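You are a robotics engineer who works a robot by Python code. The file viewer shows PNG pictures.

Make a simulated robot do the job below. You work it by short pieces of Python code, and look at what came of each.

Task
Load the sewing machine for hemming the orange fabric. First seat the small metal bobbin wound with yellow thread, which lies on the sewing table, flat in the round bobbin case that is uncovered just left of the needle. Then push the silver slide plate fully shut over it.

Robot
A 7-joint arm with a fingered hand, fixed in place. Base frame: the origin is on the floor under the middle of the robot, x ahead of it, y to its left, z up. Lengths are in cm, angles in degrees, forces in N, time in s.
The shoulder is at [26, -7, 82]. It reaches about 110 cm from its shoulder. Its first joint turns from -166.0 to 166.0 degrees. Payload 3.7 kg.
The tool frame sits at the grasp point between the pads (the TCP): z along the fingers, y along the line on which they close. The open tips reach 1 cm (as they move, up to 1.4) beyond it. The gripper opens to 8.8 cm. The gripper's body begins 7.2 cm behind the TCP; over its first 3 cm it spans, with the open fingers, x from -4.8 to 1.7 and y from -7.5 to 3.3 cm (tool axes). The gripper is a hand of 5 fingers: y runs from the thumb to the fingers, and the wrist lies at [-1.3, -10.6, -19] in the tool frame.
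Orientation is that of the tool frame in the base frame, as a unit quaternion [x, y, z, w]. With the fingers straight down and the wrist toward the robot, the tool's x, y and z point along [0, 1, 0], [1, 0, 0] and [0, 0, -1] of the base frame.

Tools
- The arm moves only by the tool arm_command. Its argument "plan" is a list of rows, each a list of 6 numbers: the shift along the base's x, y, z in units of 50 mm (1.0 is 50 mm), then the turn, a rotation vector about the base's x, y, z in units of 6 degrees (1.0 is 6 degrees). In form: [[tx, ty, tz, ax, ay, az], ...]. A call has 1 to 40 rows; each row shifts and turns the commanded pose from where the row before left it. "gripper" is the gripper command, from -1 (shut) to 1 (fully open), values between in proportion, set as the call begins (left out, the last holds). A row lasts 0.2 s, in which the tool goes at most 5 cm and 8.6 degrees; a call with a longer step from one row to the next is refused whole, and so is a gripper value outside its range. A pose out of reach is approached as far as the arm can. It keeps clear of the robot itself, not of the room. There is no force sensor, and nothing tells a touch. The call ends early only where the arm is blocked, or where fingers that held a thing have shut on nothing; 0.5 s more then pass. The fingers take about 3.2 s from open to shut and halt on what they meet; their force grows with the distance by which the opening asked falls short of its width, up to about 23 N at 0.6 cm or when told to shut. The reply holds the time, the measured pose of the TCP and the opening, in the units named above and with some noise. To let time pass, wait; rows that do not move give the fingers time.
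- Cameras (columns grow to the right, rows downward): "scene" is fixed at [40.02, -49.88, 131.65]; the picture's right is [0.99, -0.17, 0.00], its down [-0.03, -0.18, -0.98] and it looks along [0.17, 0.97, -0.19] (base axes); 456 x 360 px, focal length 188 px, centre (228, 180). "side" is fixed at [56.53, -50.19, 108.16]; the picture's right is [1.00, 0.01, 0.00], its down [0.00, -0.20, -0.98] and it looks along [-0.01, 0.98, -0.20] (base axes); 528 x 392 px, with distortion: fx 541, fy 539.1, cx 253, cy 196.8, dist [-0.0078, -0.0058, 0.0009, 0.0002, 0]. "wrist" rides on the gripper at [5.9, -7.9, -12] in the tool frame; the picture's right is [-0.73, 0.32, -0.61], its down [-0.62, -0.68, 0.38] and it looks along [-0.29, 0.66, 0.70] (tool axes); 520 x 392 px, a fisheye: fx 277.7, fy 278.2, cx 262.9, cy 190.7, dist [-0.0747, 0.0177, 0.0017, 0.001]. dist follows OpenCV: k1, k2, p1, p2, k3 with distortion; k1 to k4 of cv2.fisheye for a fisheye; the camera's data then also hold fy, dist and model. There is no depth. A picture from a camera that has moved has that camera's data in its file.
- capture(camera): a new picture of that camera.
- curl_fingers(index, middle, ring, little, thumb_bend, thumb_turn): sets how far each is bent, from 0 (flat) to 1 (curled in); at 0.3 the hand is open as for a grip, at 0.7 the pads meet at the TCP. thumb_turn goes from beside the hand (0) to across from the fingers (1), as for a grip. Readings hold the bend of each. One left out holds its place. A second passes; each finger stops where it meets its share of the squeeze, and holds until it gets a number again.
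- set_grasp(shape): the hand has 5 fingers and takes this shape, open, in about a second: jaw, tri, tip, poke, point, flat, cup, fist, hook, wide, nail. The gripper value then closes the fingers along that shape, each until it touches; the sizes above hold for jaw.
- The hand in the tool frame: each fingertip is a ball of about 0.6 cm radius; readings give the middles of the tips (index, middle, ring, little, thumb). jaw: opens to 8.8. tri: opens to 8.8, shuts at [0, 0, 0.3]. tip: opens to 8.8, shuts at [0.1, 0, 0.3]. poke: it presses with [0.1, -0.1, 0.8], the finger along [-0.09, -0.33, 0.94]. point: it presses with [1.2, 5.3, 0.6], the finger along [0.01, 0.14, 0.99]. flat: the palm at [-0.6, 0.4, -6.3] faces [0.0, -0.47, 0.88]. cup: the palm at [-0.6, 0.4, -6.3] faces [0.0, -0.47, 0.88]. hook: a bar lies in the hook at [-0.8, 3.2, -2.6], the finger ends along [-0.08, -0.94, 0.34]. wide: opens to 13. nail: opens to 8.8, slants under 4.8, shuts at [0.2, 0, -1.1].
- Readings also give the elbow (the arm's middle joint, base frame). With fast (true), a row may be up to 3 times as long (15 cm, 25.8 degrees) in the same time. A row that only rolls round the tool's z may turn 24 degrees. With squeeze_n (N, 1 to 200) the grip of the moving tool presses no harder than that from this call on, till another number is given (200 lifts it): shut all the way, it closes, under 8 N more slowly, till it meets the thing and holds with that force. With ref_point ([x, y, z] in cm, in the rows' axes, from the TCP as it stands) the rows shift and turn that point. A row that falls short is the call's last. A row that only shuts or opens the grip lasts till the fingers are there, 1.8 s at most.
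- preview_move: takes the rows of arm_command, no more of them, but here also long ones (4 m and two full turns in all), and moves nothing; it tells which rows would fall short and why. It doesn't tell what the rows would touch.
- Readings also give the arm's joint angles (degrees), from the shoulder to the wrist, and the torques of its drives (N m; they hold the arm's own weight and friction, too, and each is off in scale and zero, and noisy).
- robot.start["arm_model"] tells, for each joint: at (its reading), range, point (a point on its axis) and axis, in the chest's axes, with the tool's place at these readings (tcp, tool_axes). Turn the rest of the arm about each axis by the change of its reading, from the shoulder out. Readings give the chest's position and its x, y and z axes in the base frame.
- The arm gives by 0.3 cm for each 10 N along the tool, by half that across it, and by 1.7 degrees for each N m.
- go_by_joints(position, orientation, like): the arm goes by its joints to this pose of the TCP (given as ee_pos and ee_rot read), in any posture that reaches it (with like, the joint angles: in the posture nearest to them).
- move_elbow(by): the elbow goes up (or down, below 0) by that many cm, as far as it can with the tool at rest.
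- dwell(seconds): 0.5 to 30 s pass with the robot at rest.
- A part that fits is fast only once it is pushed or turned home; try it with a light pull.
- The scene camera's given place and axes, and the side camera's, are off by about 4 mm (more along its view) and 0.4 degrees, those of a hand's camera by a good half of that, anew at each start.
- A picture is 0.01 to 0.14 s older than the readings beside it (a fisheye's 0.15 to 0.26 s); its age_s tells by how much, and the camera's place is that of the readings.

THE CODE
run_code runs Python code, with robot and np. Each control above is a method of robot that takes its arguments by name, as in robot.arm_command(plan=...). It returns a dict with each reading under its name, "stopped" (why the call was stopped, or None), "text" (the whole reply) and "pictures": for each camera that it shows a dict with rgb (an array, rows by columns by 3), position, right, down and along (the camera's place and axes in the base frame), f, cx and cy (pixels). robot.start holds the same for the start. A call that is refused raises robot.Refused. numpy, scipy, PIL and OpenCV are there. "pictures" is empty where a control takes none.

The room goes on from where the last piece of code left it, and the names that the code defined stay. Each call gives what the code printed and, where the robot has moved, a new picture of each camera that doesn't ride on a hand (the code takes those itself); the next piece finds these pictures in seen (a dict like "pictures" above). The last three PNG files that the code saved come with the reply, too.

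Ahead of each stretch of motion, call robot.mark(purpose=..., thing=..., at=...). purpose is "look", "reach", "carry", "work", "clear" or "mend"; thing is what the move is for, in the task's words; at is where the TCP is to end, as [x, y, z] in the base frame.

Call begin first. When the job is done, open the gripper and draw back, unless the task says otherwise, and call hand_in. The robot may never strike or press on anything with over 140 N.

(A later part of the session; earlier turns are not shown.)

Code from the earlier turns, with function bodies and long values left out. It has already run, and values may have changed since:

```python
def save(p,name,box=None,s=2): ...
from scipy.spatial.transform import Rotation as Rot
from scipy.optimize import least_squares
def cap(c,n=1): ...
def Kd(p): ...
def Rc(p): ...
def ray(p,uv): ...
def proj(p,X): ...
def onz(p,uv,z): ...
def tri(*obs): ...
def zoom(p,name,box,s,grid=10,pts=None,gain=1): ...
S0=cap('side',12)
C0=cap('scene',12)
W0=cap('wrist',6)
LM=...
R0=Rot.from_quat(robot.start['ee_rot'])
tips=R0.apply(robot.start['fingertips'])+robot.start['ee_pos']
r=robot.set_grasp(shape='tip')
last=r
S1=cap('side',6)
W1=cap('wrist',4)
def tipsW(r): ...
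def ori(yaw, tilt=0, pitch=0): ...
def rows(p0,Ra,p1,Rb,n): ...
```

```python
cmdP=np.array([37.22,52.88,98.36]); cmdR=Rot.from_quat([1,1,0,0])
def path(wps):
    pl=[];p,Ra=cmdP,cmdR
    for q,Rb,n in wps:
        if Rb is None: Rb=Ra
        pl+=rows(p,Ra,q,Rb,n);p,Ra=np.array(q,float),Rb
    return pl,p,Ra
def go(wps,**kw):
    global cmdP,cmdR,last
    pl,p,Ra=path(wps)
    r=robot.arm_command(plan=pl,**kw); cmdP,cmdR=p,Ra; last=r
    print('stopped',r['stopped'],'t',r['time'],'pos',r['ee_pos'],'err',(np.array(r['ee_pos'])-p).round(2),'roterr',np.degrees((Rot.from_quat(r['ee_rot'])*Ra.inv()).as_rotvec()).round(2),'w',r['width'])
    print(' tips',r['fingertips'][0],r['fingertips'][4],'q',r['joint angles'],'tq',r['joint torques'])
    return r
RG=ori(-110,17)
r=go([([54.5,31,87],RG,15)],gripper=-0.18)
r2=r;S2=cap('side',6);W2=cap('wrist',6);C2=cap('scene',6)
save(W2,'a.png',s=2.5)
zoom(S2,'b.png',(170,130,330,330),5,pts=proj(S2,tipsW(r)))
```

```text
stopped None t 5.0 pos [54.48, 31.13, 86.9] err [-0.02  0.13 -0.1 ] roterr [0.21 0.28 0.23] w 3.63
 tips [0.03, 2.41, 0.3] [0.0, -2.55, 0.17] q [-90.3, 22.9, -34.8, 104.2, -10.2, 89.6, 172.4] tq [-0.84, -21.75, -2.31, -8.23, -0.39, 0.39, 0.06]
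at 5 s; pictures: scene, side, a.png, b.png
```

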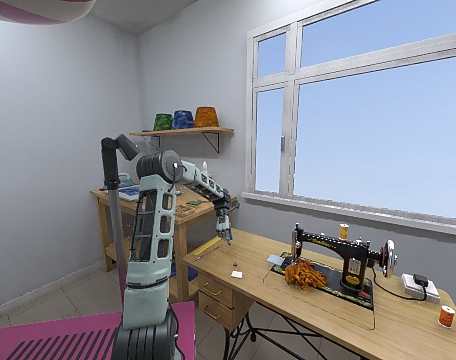

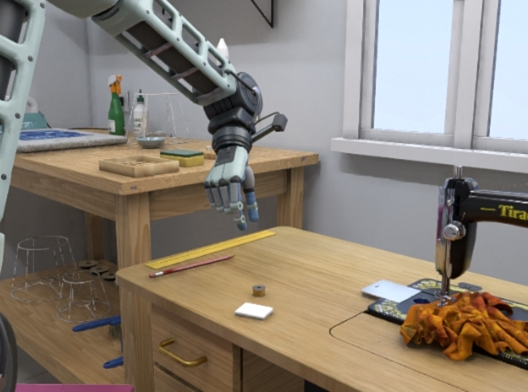

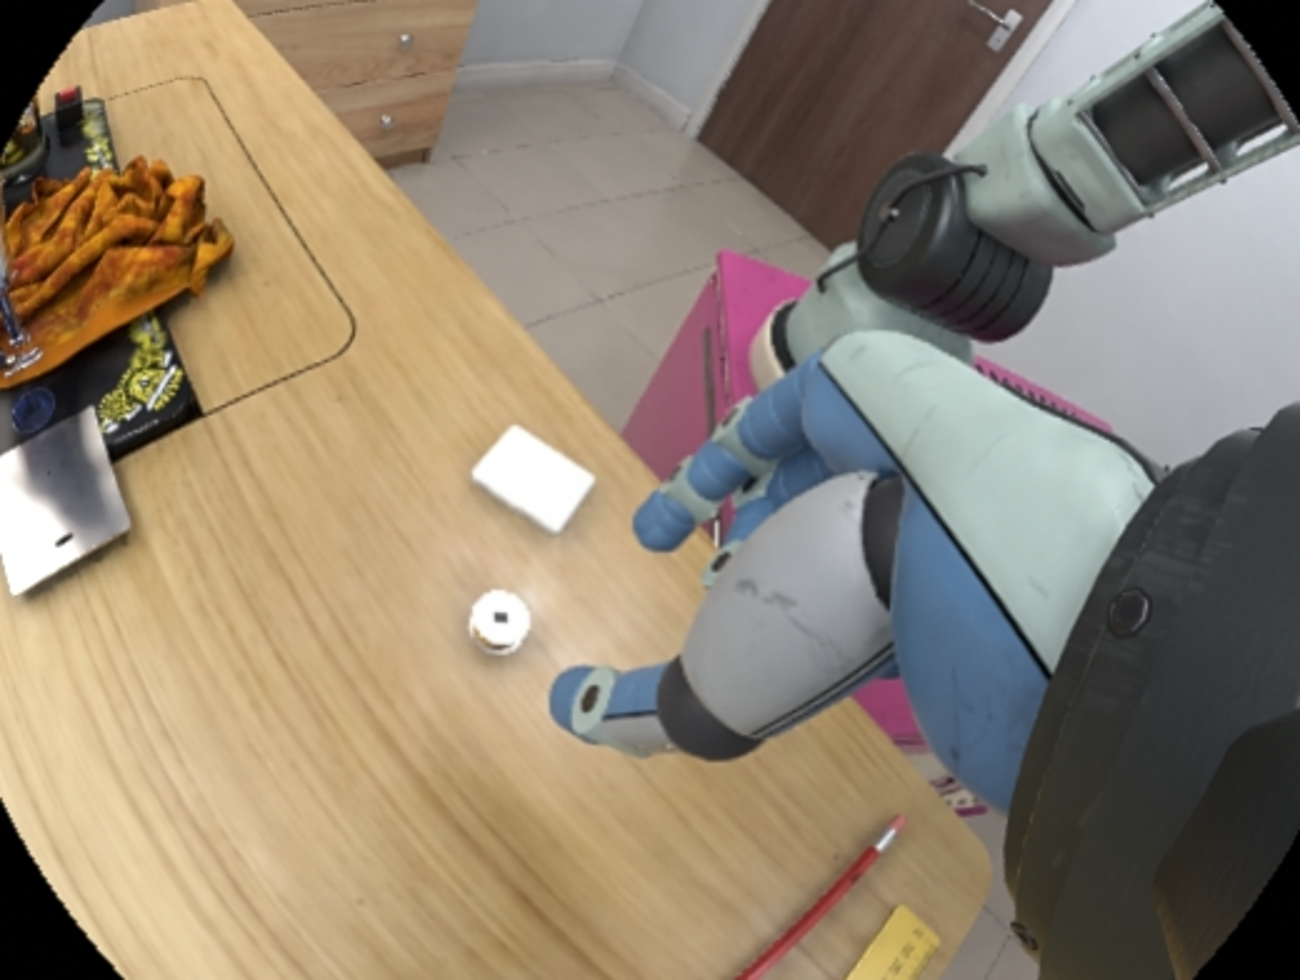

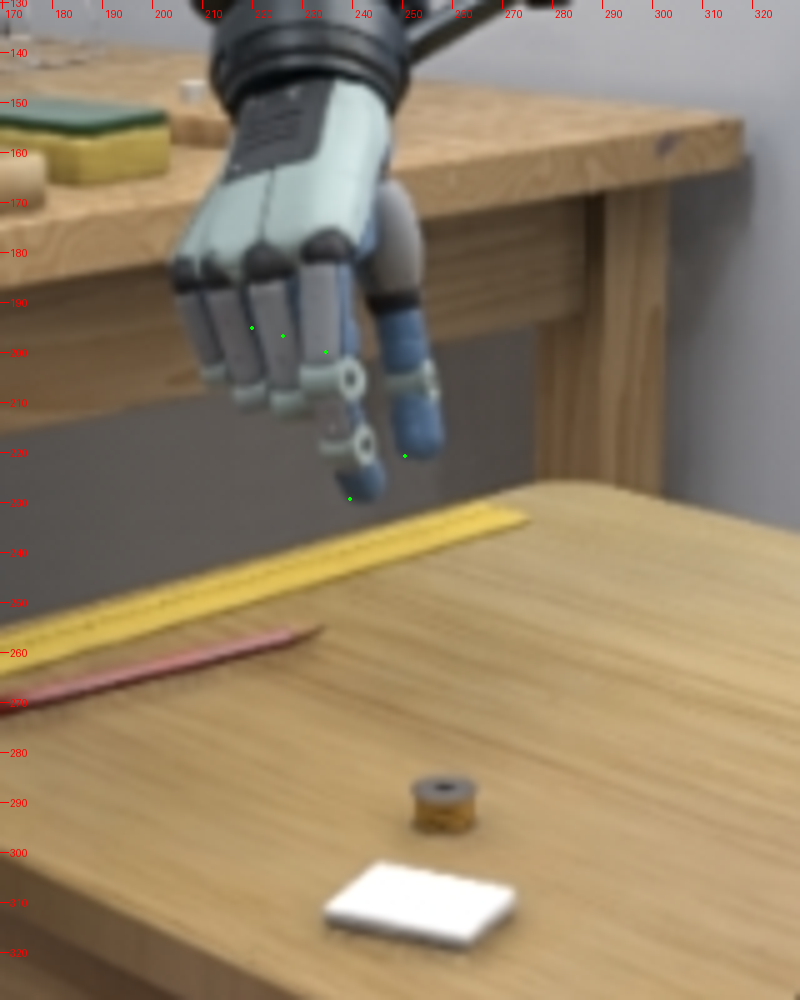

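```python
zoom(W2,'a.png',(175,160,295,310),8,pts=proj(W2,tipsW(r2)))
zoom(W2,'b.png',(0,110,100,245),8,gain=1.4)
zoom(W2,'c.png',(320,315,400,392),10)
```

```text
at 5 s; pictures: a.png, b.png, c.png
```

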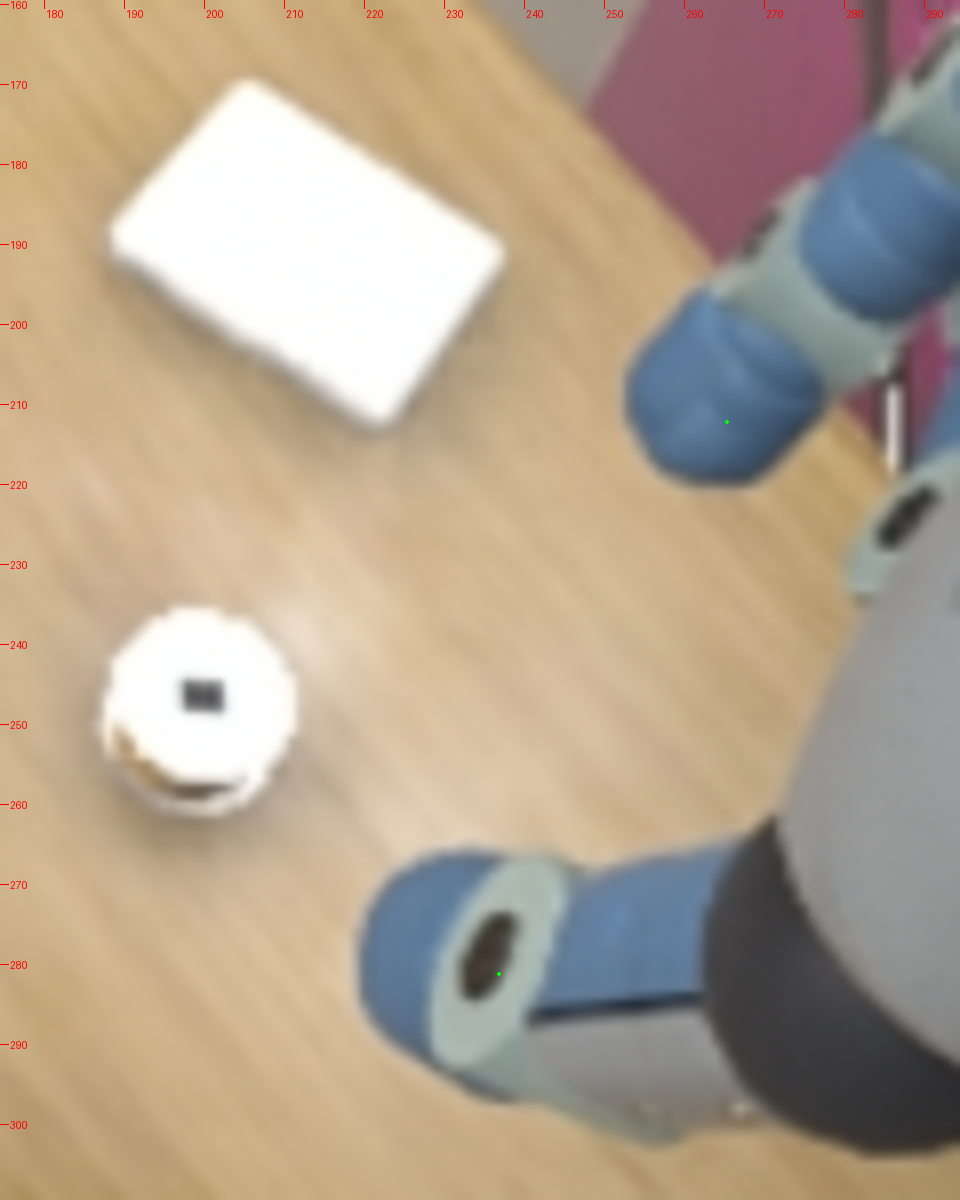

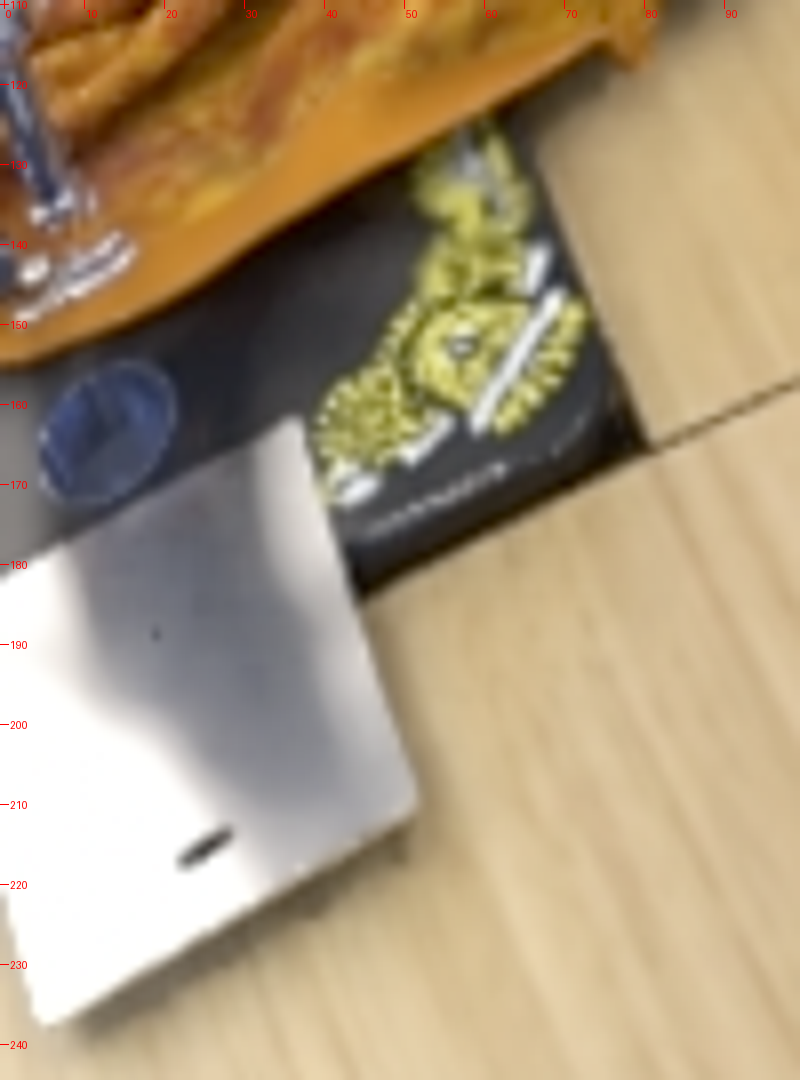

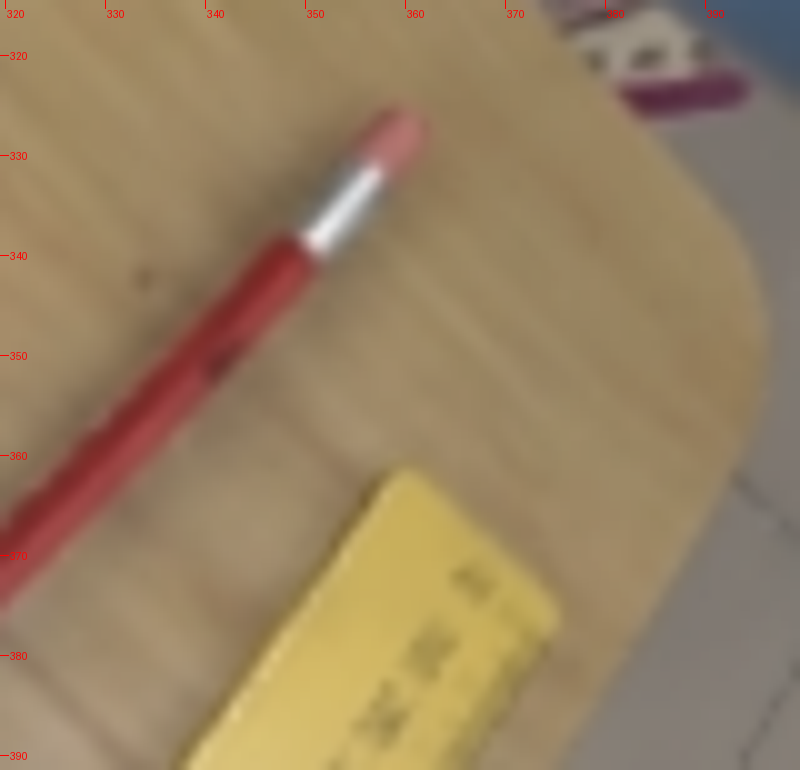

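```python
zoom(S2,'a.png',(220,190,275,240),16,grid=5,pts=proj(S2,tipsW(r2)))
zoom(S1,'b.png',(120,115,195,145),16,grid=5)
zoom(W2,'c.png',(180,228,220,268),22,grid=5)
```

```text
at 5 s; pictures: a.png, b.png, c.png
```

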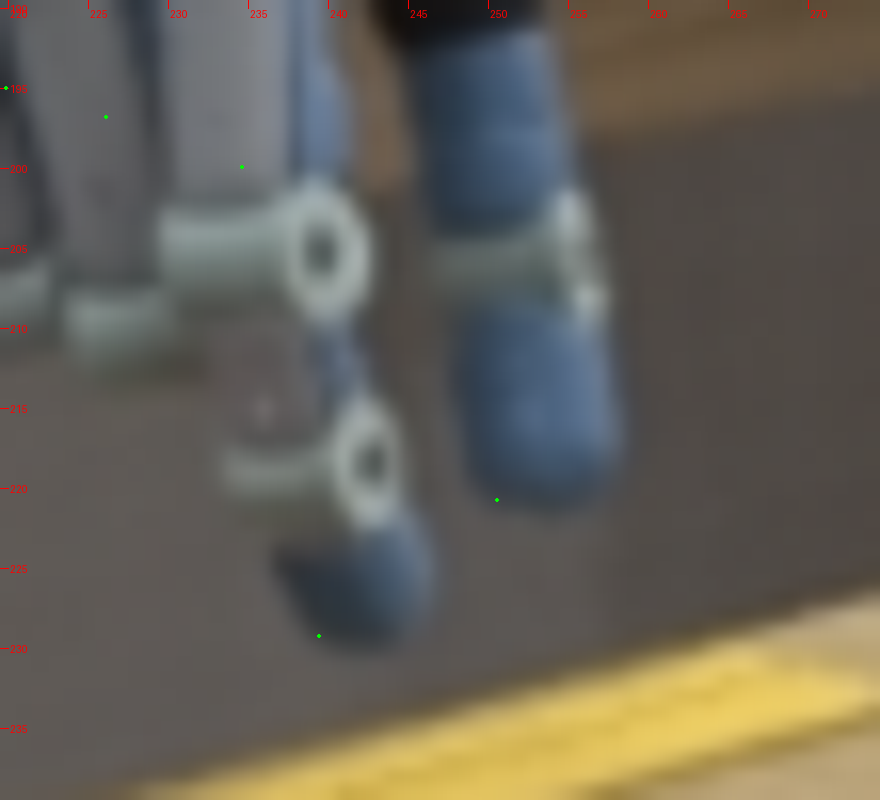

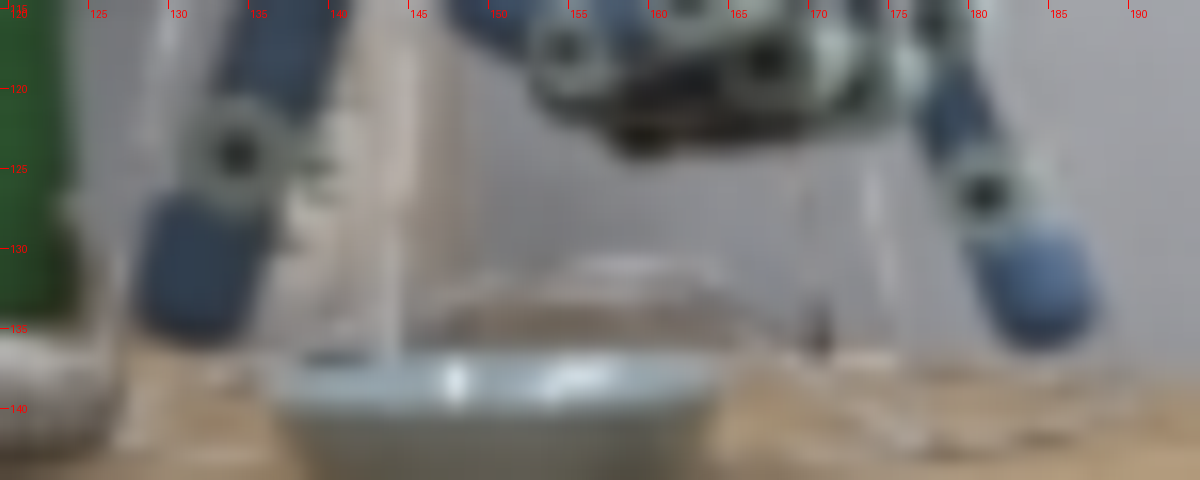

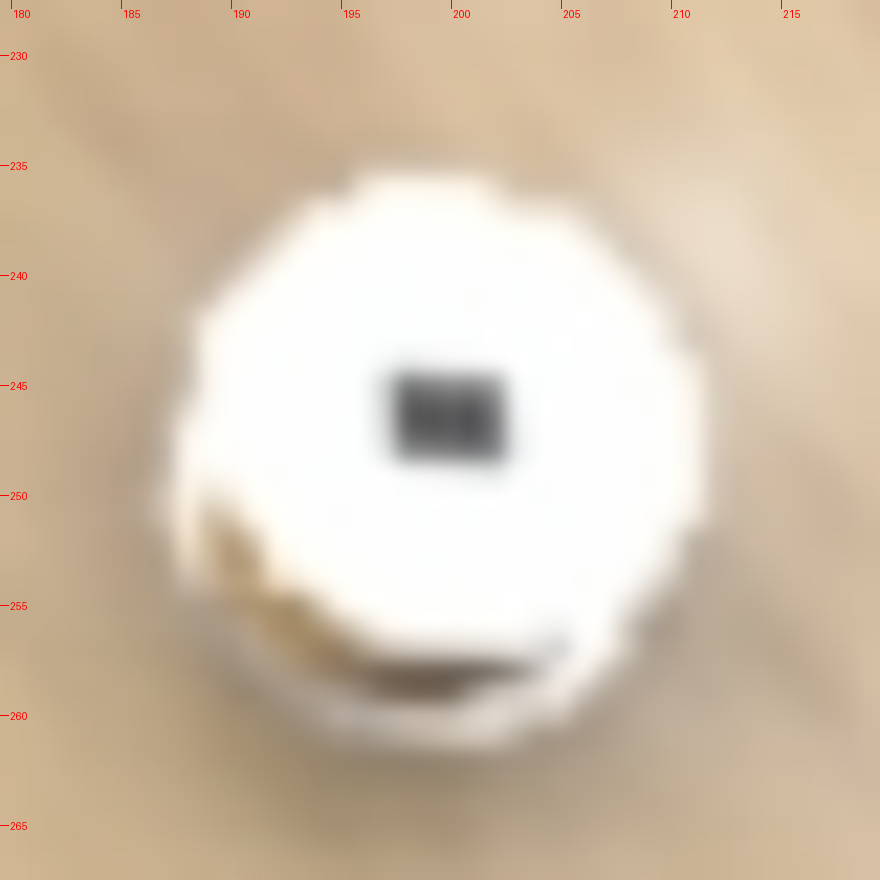

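```python
V={'S':S0,'C':C0,'W0':W0,'W2':W2}
OBS={'rul1':{'S':(265.5,229.8),'C':(226,230.5),'W0':(169,133)},
'rul2':{'S':(275.8,233.2),'C':(229.9,231.8),'W0':(187,133.8)},
'rul3':{'S':(154.8,268.8),'C':(196,254.8),'W2':(360,360.8)},
'rul4':{'S':(144.2,264.3),'C':(191,253),'W2':(376.2,375.7)},
'pentip':{'S':(234.3,254.9),'C':(220,245.6),'W0':(237.3,229.3)},
'ferr':{'S':(158.8,273.0),'C':(198,257.7),'W0':(258.9,328.6),'W2':(353.7,335.2)},
'ch1':{'S':(233.6,311.5),'C':(230.6,275.3),'W0':(337.7,295.8),'W2':(238.3,190.5)},
'ch2':{'S':(245.3,301.6),'C':(232.8,270.4),'W2':(222.3,213)},
'ch3':{'S':(273,307.2),'C':(241.7,271.6),'W2':(187.3,189.3)},
'ch4':{'S':(263.3,317.5),'C':(241.2,277.4),'W0':(347,283),'W2':(205.3,168.5)},
'bob':{'S':(258.4,287.2),'C':(234.7,262.7),'W2':(199.8,246.4)},
'pl1':{'S':(360,290),'C':(266.2,259.8),'W2':(52,210)},
'pl2':{'S':(382,278.7),'C':(271.5,253.3),'W2':(4.5,238.2)},
'pl3':{'S':(421,290.2),'C':(284.6,257.8)},
'pl4':{'S':(398.5,302.5),'C':(280,264.8),'W2':(36.8,161)},
'notch':{'S':(376.4,285.8),'W2':(25.1,215.6)},
'case':{'S':(421,300.6),'W2':(12.8,163.5)},
}
KN=[('S',tipsW(r2)[4],(253.4,217.0),.6),('S',tipsW(r2)[0],(242,225.8),.6),
    ('W2',tipsW(r2)[0],(263,209.7),1.2),('W2',tipsW(r2)[4],(233.3,279.7),1.5)]
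t1=R0.apply([[0.09,4.94,0.24],[0,-5.01,.08]])+[37.22,52.88,98.36]
KN+=[('S',t1[0],(184.5,133),.6),('S',t1[1],(131.6,132.7),.6),('W0',t1[0],(275.8,181),1.5),('W0',t1[1],(217.5,320),2)]
def corr(p,c):
    q=dict(p);R=Rc(p);q['position']=p['position']+R@c[:3];R=R@Rot.from_rotvec(np.radians(c[3:6])).as_matrix()
    q['right'],q['down'],q['along']=R.T;return q
def BA(verbose=True,same=()):
    global CAL,X,VC
    names=list(OBS);wv=[k for k in V if k[0]=='W']
    x0=np.r_[np.zeros(18+6*len(wv)),np.concatenate([tri(*[(V[k],u) for k,u in OBS[n].items()])[0] for n in names])]
    def un(x):
        cal={'S':x[:6],'C':x[6:12],'W':x[12:18]}
        vc={k:corr(V[k],cal[k[0]]+(x[18+6*wv.index(k):24+6*wv.index(k)] if k in wv else 0)) for k in V}
        return cal,vc,dict(zip(names,x[18+6*len(wv):].reshape(-1,3)))
    def f(x):
        cal,vc,X=un(x);o=[cal['S']/[.4,.4,.7,.4,.4,.4],cal['C']/[.4,.4,.7,.4,.4,.4],cal['W']/[.2,.2,.3,.25,.25,.25],x[18:18+6*len(wv)]/np.tile([.02]*3+[.05]*3,len(wv))]
        for k in V:
            ns=[n for n in names if k in OBS[n]]
            if ns:o.append(((proj(vc[k],[X[n] for n in ns])-[OBS[n][k] for n in ns])/.5).ravel())
        for k,P,u,s in KN:o.append((proj(vc[k],P)[0]-u)/s)
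        for g in same:
            z=np.array([X[n][2] for n in g]);o.append((z-z.mean())/.03)
        return np.concatenate(o)
    s=least_squares(f,x0,loss='soft_l1',f_scale=2);CAL,VC,X=un(s.x)
    sd=np.sqrt(np.diag(np.linalg.inv(s.jac.T@s.jac)))[18+6*len(wv):].reshape(-1,3)
    if verbose:
        print('cost',s.cost,{k:v.round(2) for k,v in CAL.items()})
        for n,e in zip(names,sd):print(n,X[n].round(2),e.round(2),{k:tuple((proj(VC[k],X[n])[0]-u).round(1).tolist()) for k,u in OBS[n].items()})
        print([(k,(proj(VC[k],P)[0]-u).round(1)) for k,P,u,s in KN])
SAME=[['rul1','rul2','rul3','rul4'],['ch1','ch2','ch3','ch4'],['pl1','pl2','pl3','pl4','notch']]
BA(same=SAME)
```

```text
cost 16.657724845937917 {'S': array([-0.33, -0.09,  0.4 , -0.5 , -0.1 ,  0.34]), 'C': array([-0.16,  0.19,  0.35, -0.14, -0.08,  0.39]), 'W': array([ 0.17,  0.13,  0.03, -0.13,  0.01,  0.04])}
rul1 [57.61 63.2  76.17] [0.12 0.12 0.1 ] {'S': (-0.1, -0.0), 'C': (-0.1, -0.0), 'W0': (0.1, -0.1)}
rul2 [59.87 60.89 76.17] [0.13 0.12 0.1 ] {'S': (0.4, -0.5), 'C': (0.1, -0.0), 'W0': (-0.2, 0.4)}
rul3 [38.21 38.69 76.17] [0.09 0.08 0.1 ] {'S': (0.1, -0.0), 'C': (-0.1, 0.3), 'W2': (0.1, 0.0)}
rul4 [35.83 40.97 76.17] [0.1  0.09 0.1 ] {'S': (-0.3, 0.0), 'C': (0.2, 0.0), 'W2': (-0.2, 0.1)}
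pentip [51.59 45.57 76.31] [0.09 0.1  0.11] {'S': (-0.3, 0.2), 'C': (0.3, -0.4), 'W0': (0.1, -0.1)}
ferr [39.32 35.6  76.54] [0.07 0.07 0.1 ] {'S': (-0.8, -0.0), 'C': (0.2, 0.0), 'W0': (0.5, -0.0), 'W2': (-0.3, 0.4)}
ch1 [52.67 20.27 76.53] [0.06 0.08 0.09] {'S': (0.3, -0.1), 'C': (-0.1, 0.1), 'W0': (0.2, 0.0), 'W2': (0.2, 0.1)}
ch2 [54.2  23.49 76.54] [0.06 0.08 0.09] {'S': (0.0, 0.4), 'C': (-0.2, -0.3), 'W2': (-0.0, 0.1)}
ch3 [58.14 21.65 76.54] [0.07 0.09 0.09] {'S': (-0.1, 0.0), 'C': (0.6, 0.1), 'W2': (0.0, 0.1)}
ch4 [56.7  18.35 76.53] [0.07 0.1  0.09] {'S': (-0.4, -0.2), 'C': (-0.4, -0.1), 'W0': (-0.3, -0.2), 'W2': (-0.3, -0.3)}
bob [56.09 27.81 77.08] [0.06 0.07 0.11] {'S': (0.0, 0.1), 'C': (0.1, -0.1), 'W2': (0.0, 0.0)}
pl1 [71.5  27.85 76.62] [0.11 0.09 0.11] {'S': (-0.5, -0.2), 'C': (-0.0, -0.0), 'W2': (-0.3, -0.2)}
pl2 [75.94 32.38 76.64] [0.13 0.09 0.11] {'S': (0.1, 0.1), 'C': (-0.3, 0.2), 'W2': (-0.0, 0.1)}
pl3 [80.78 27.62 76.63] [0.17 0.23 0.11] {'S': (0.0, -0.1), 'C': (-0.1, 0.2)}
pl4 [76.22 22.97 76.64] [0.13 0.11 0.11] {'S': (0.2, -0.0), 'C': (-0.1, 0.1), 'W2': (0.2, 0.2)}
notch [74.4  29.38 76.64] [0.12 0.09 0.11] {'S': (0.1, 0.1), 'W2': (0.0, 0.0)}
case [79.73 24.04 76.46] [0.14 0.12 0.12] {'S': (-0.1, 0.0), 'W2': (-0.1, -0.0)}
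[('S', array([ 0.3, -0.3])), ('S', array([ 0.7, -0.5])), ('W2', array([-0.1, -0.1])), ('W2', array([ 0.5, -1.3])), ('S', array([0.1, 0.6])), ('S', array([0.6, 0.5])), ('W0', array([0.9, 1.2])), ('W0', array([ 1.7, -0.5]))]
at 5 s; pictures: none, as the robot has not moved
```

```python
mid=np.array([0.02,-0.03,0.25])
G=X['bob']+[0,0,-0.15]-RG.apply(mid); print(G)
robot.mark(purpose='reach',thing='small metal bobbin wound with yellow thread',at=G.round(2).tolist())
r3=go([(G+[0,0,3.5],None,3),(G+[0,0,1.8],None,2)])
S3=cap('side',6);W3=cap('wrist',6)
def cw(p): return corr(p,CAL['W'])
def cs(p): return corr(p,CAL['S'])
def circ(c,r,n=24):
    a=np.arange(n)*2*np.pi/n; return np.array(c)+r*np.c_[np.cos(a),np.sin(a),0*a]
pp=np.r_[tipsW(r3)[[0,4]],[X['bob']]]
save(W3,'a.png',s=2.5)
zoom(W3,'b.png',(190,120,310,310),6,pts=proj(cw(W3),np.r_[pp,[X[k] for k in SAME[1]]]))
zoom(S3,'c.png',(230,255,290,305),16,grid=5,pts=proj(cs(S3),pp))
```

```text
[55.99517148 27.81427081 77.16487856]
stopped None t 6.3 pos [55.89, 27.84, 78.91] err [-0.11  0.03 -0.05] roterr [0.21 0.28 0.23] w 3.63
 tips [0.03, 2.41, 0.3] [0.0, -2.55, 0.17] q [-96.3, 30.4, -46.8, 112.1, -4.9, 76.9, 165.5] tq [-0.32, -23.23, -4.72, -7.14, -0.44, 0.29, 0.02]
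at 6 s; pictures: scene, side, a.png, b.png, c.png
```

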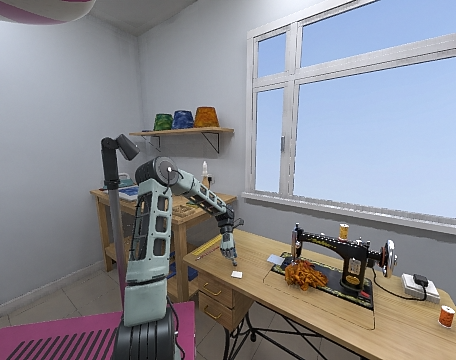

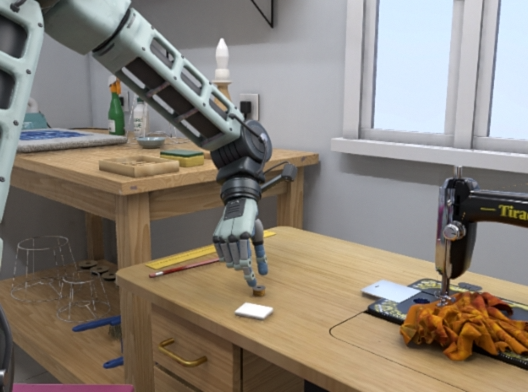

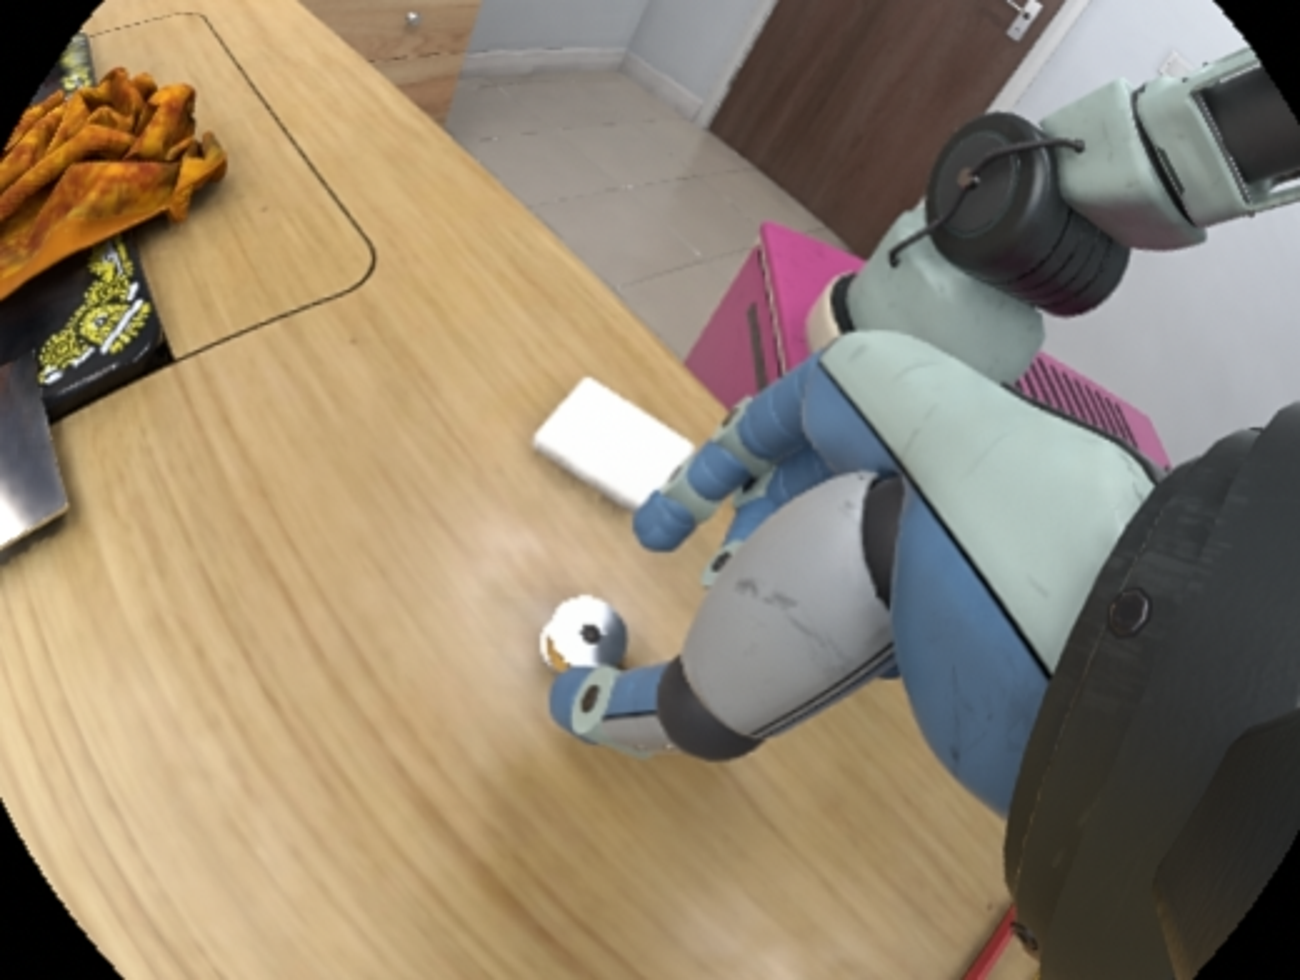

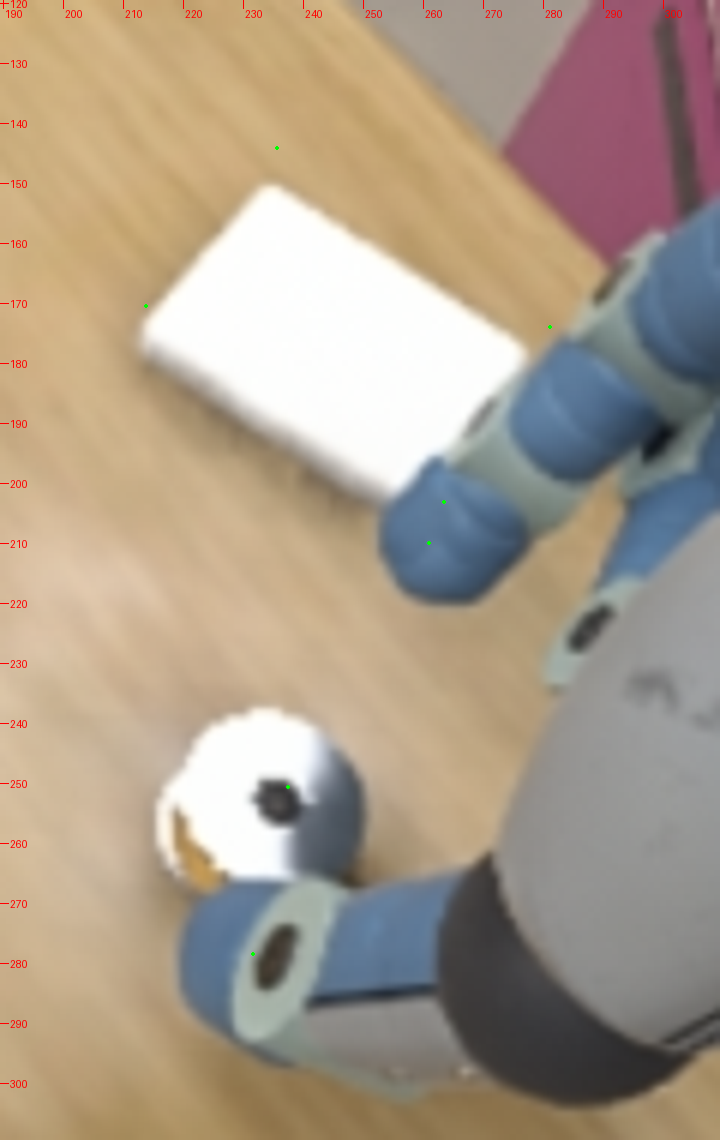

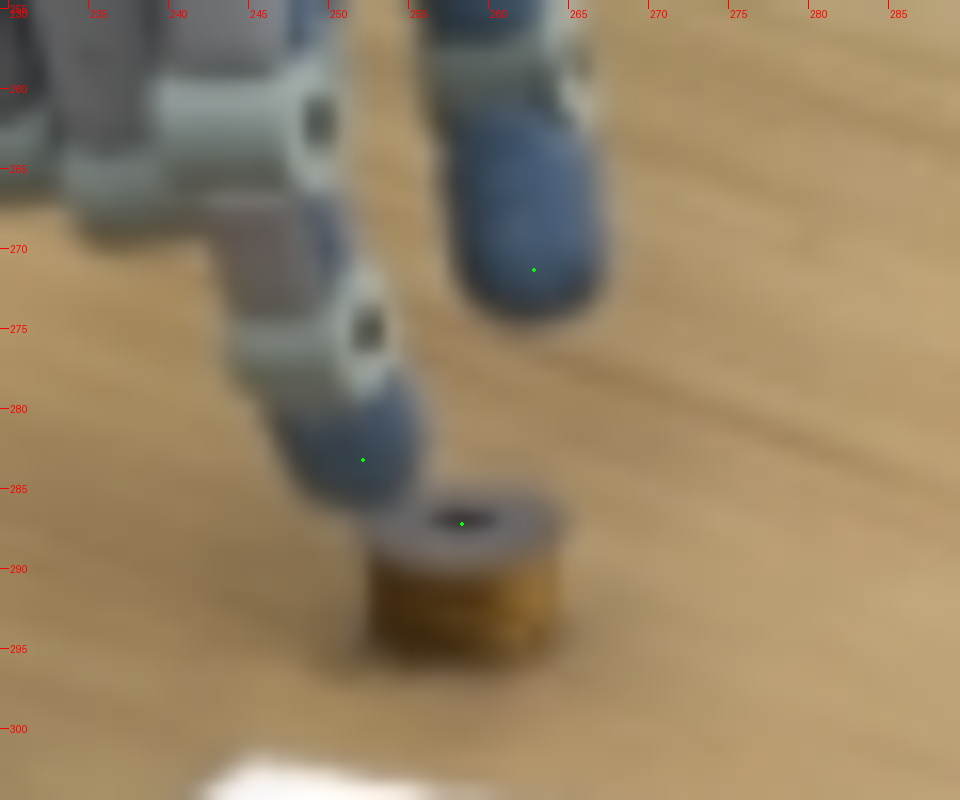

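```python
for i in range(5):
    q=robot.capture(camera='wrist');p=q['pictures']['wrist']
    print(list(q.keys()) if i==0 else '',p['position'],p['along'],p['age_s'],np.abs(p['rgb'].astype(float)-W3['rgb']).mean())
print(W3['position'],W3['along'],W2['position'],W2['along'])
for r_,w_ in [(robot.start,W0),(r2,W2),(r3,W3)]:
    Rr=Rot.from_quat(r_['ee_rot']);print(Rr.inv().apply(w_['position']-r_['ee_pos']),Rr.inv().apply(w_['along']))
W3b=cap('wrist',6);S3b=cap('side',6)
zoom(W3b,'b.png',(190,120,310,310),6,pts=proj(cw(W3b),np.r_[pp,[X[k] for k in SAME[1]]]))
zoom(W3b,'c.png',(0,80,170,240),6,pts=proj(cw(W3b),[X[k] for k in SAME[2]]))
```

```text
['stopped', 'text', 'taken', 'pictures'] [60.56 34.56 92.14] [-0.294  -0.5927 -0.7499] 0.229 8.301370355834642
 [60.56 34.56 92.14] [-0.294  -0.5927 -0.7499] 0.229 1.65606030873888
 [60.56 34.56 92.14] [-0.294  -0.5927 -0.7499] 0.229 3.844932299843014
 [60.56 34.56 92.14] [-0.294  -0.5927 -0.7499] 0.229 1.0757358712715857
 [60.56 34.56 92.14] [-0.294  -0.5927 -0.7499] 0.229 1.1584101909994766
[60.56 34.56 92.14] [-0.294  -0.5927 -0.7499] [ 59.22  37.82 100.05] [-0.2942 -0.5914 -0.7508]
[  6.09  -8.01 -11.97] [-0.2909  0.6566  0.6959]
[  5.87391449  -7.92271149 -11.95299006] [-0.28866347  0.65741263  0.69605336]
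[  5.824034    -7.92741696 -12.05142682] [-0.28780324  0.65856676  0.69536927]
at 6 s; pictures: b.png, c.png
```

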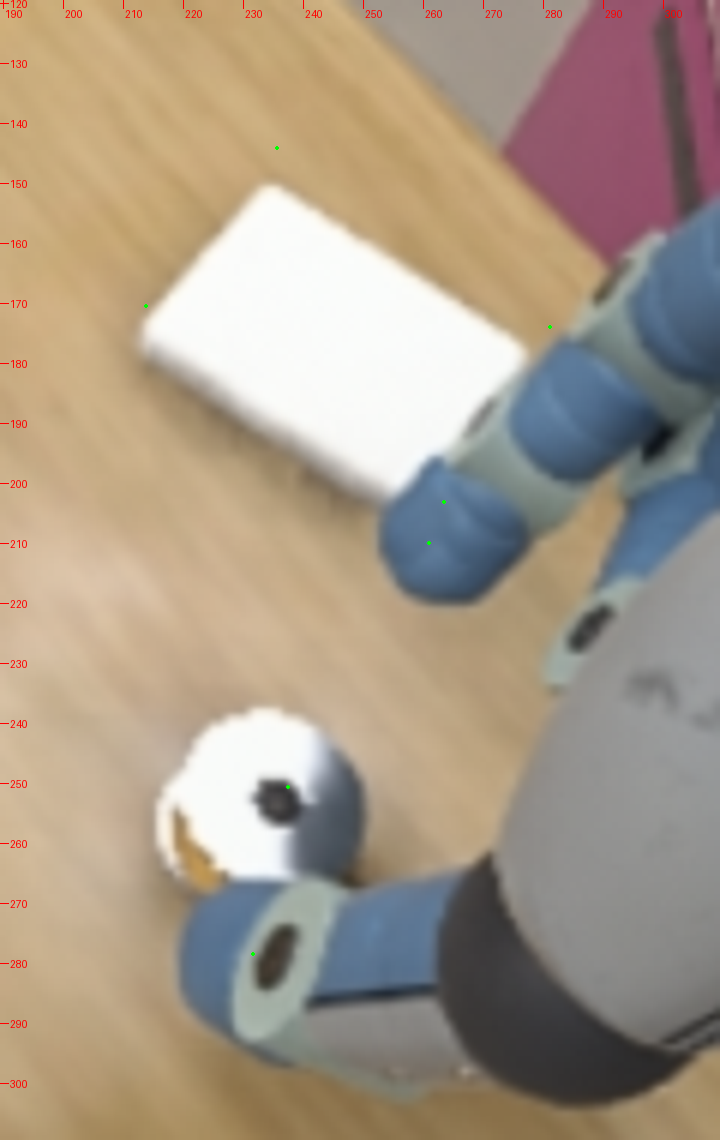

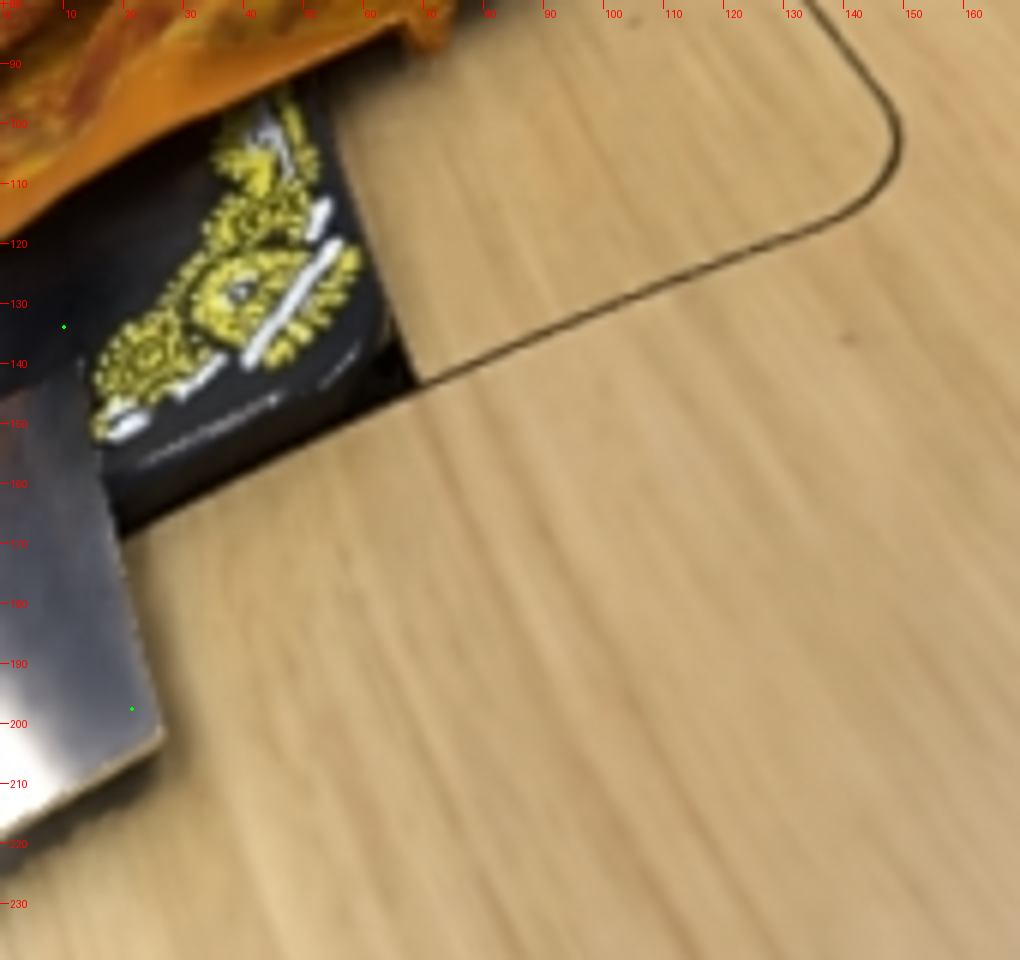

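```python
r3b=robot.dwell(seconds=0.5);print(r3b['text'])
W3b=cap('wrist',6);S3b=cap('side',6);print(W3b['position'],W3b['along'],W3b['age_s'])
zoom(W3b,'b.png',(190,120,310,310),6,pts=proj(cw(W3b),np.r_[tipsW(r3b)[[0,4]],[X['bob']],[X[k] for k in SAME[1]]]))
zoom(W3b,'c.png',(0,80,170,240),6,pts=proj(cw(W3b),[X[k] for k in SAME[2]]))
zoom(S3b,'a.png',(230,255,290,305),16,grid=5,pts=proj(cs(S3b),tipsW(r3b)[[0,4]]))
```

```text
time: 6.8
ee_pos: [56.02, 27.84, 79.0]
ee_rot: [0.975, -0.17, 0.143, 0.024]
width: 3.63
shape: tip
bend: [0.54, 0.93, 0.95, 0.96, 0.55, 1.0]
fingertips: [[0.03, 2.41, 0.3], [-0.66, -0.32, -3.92], [-2.04, -0.58, -4.69], [-3.05, -0.68, -5.19], [0.0, -2.55, 0.17]]
joint angles: [-96.3, 30.3, -46.8, 112.1, -5.0, 77.0, 165.6]
joint torques: [-0.52, -22.64, -4.19, -7.25, -0.42, 0.31, 0.04]
elbow: [26.26, 19.24, 120.71]
chest position: [26.1, 0.02, 81.89]
chest axes: [[1.0, 0.0, -0.0008], [0.0, 1.0, -0.0007], [0.0008, 0.0007, 1.0]]
[60.67 34.52 92.32] [-0.2936 -0.5914 -0.751 ] 0.239
at 7 s; pictures: scene, side, b.png, c.png, a.png
```

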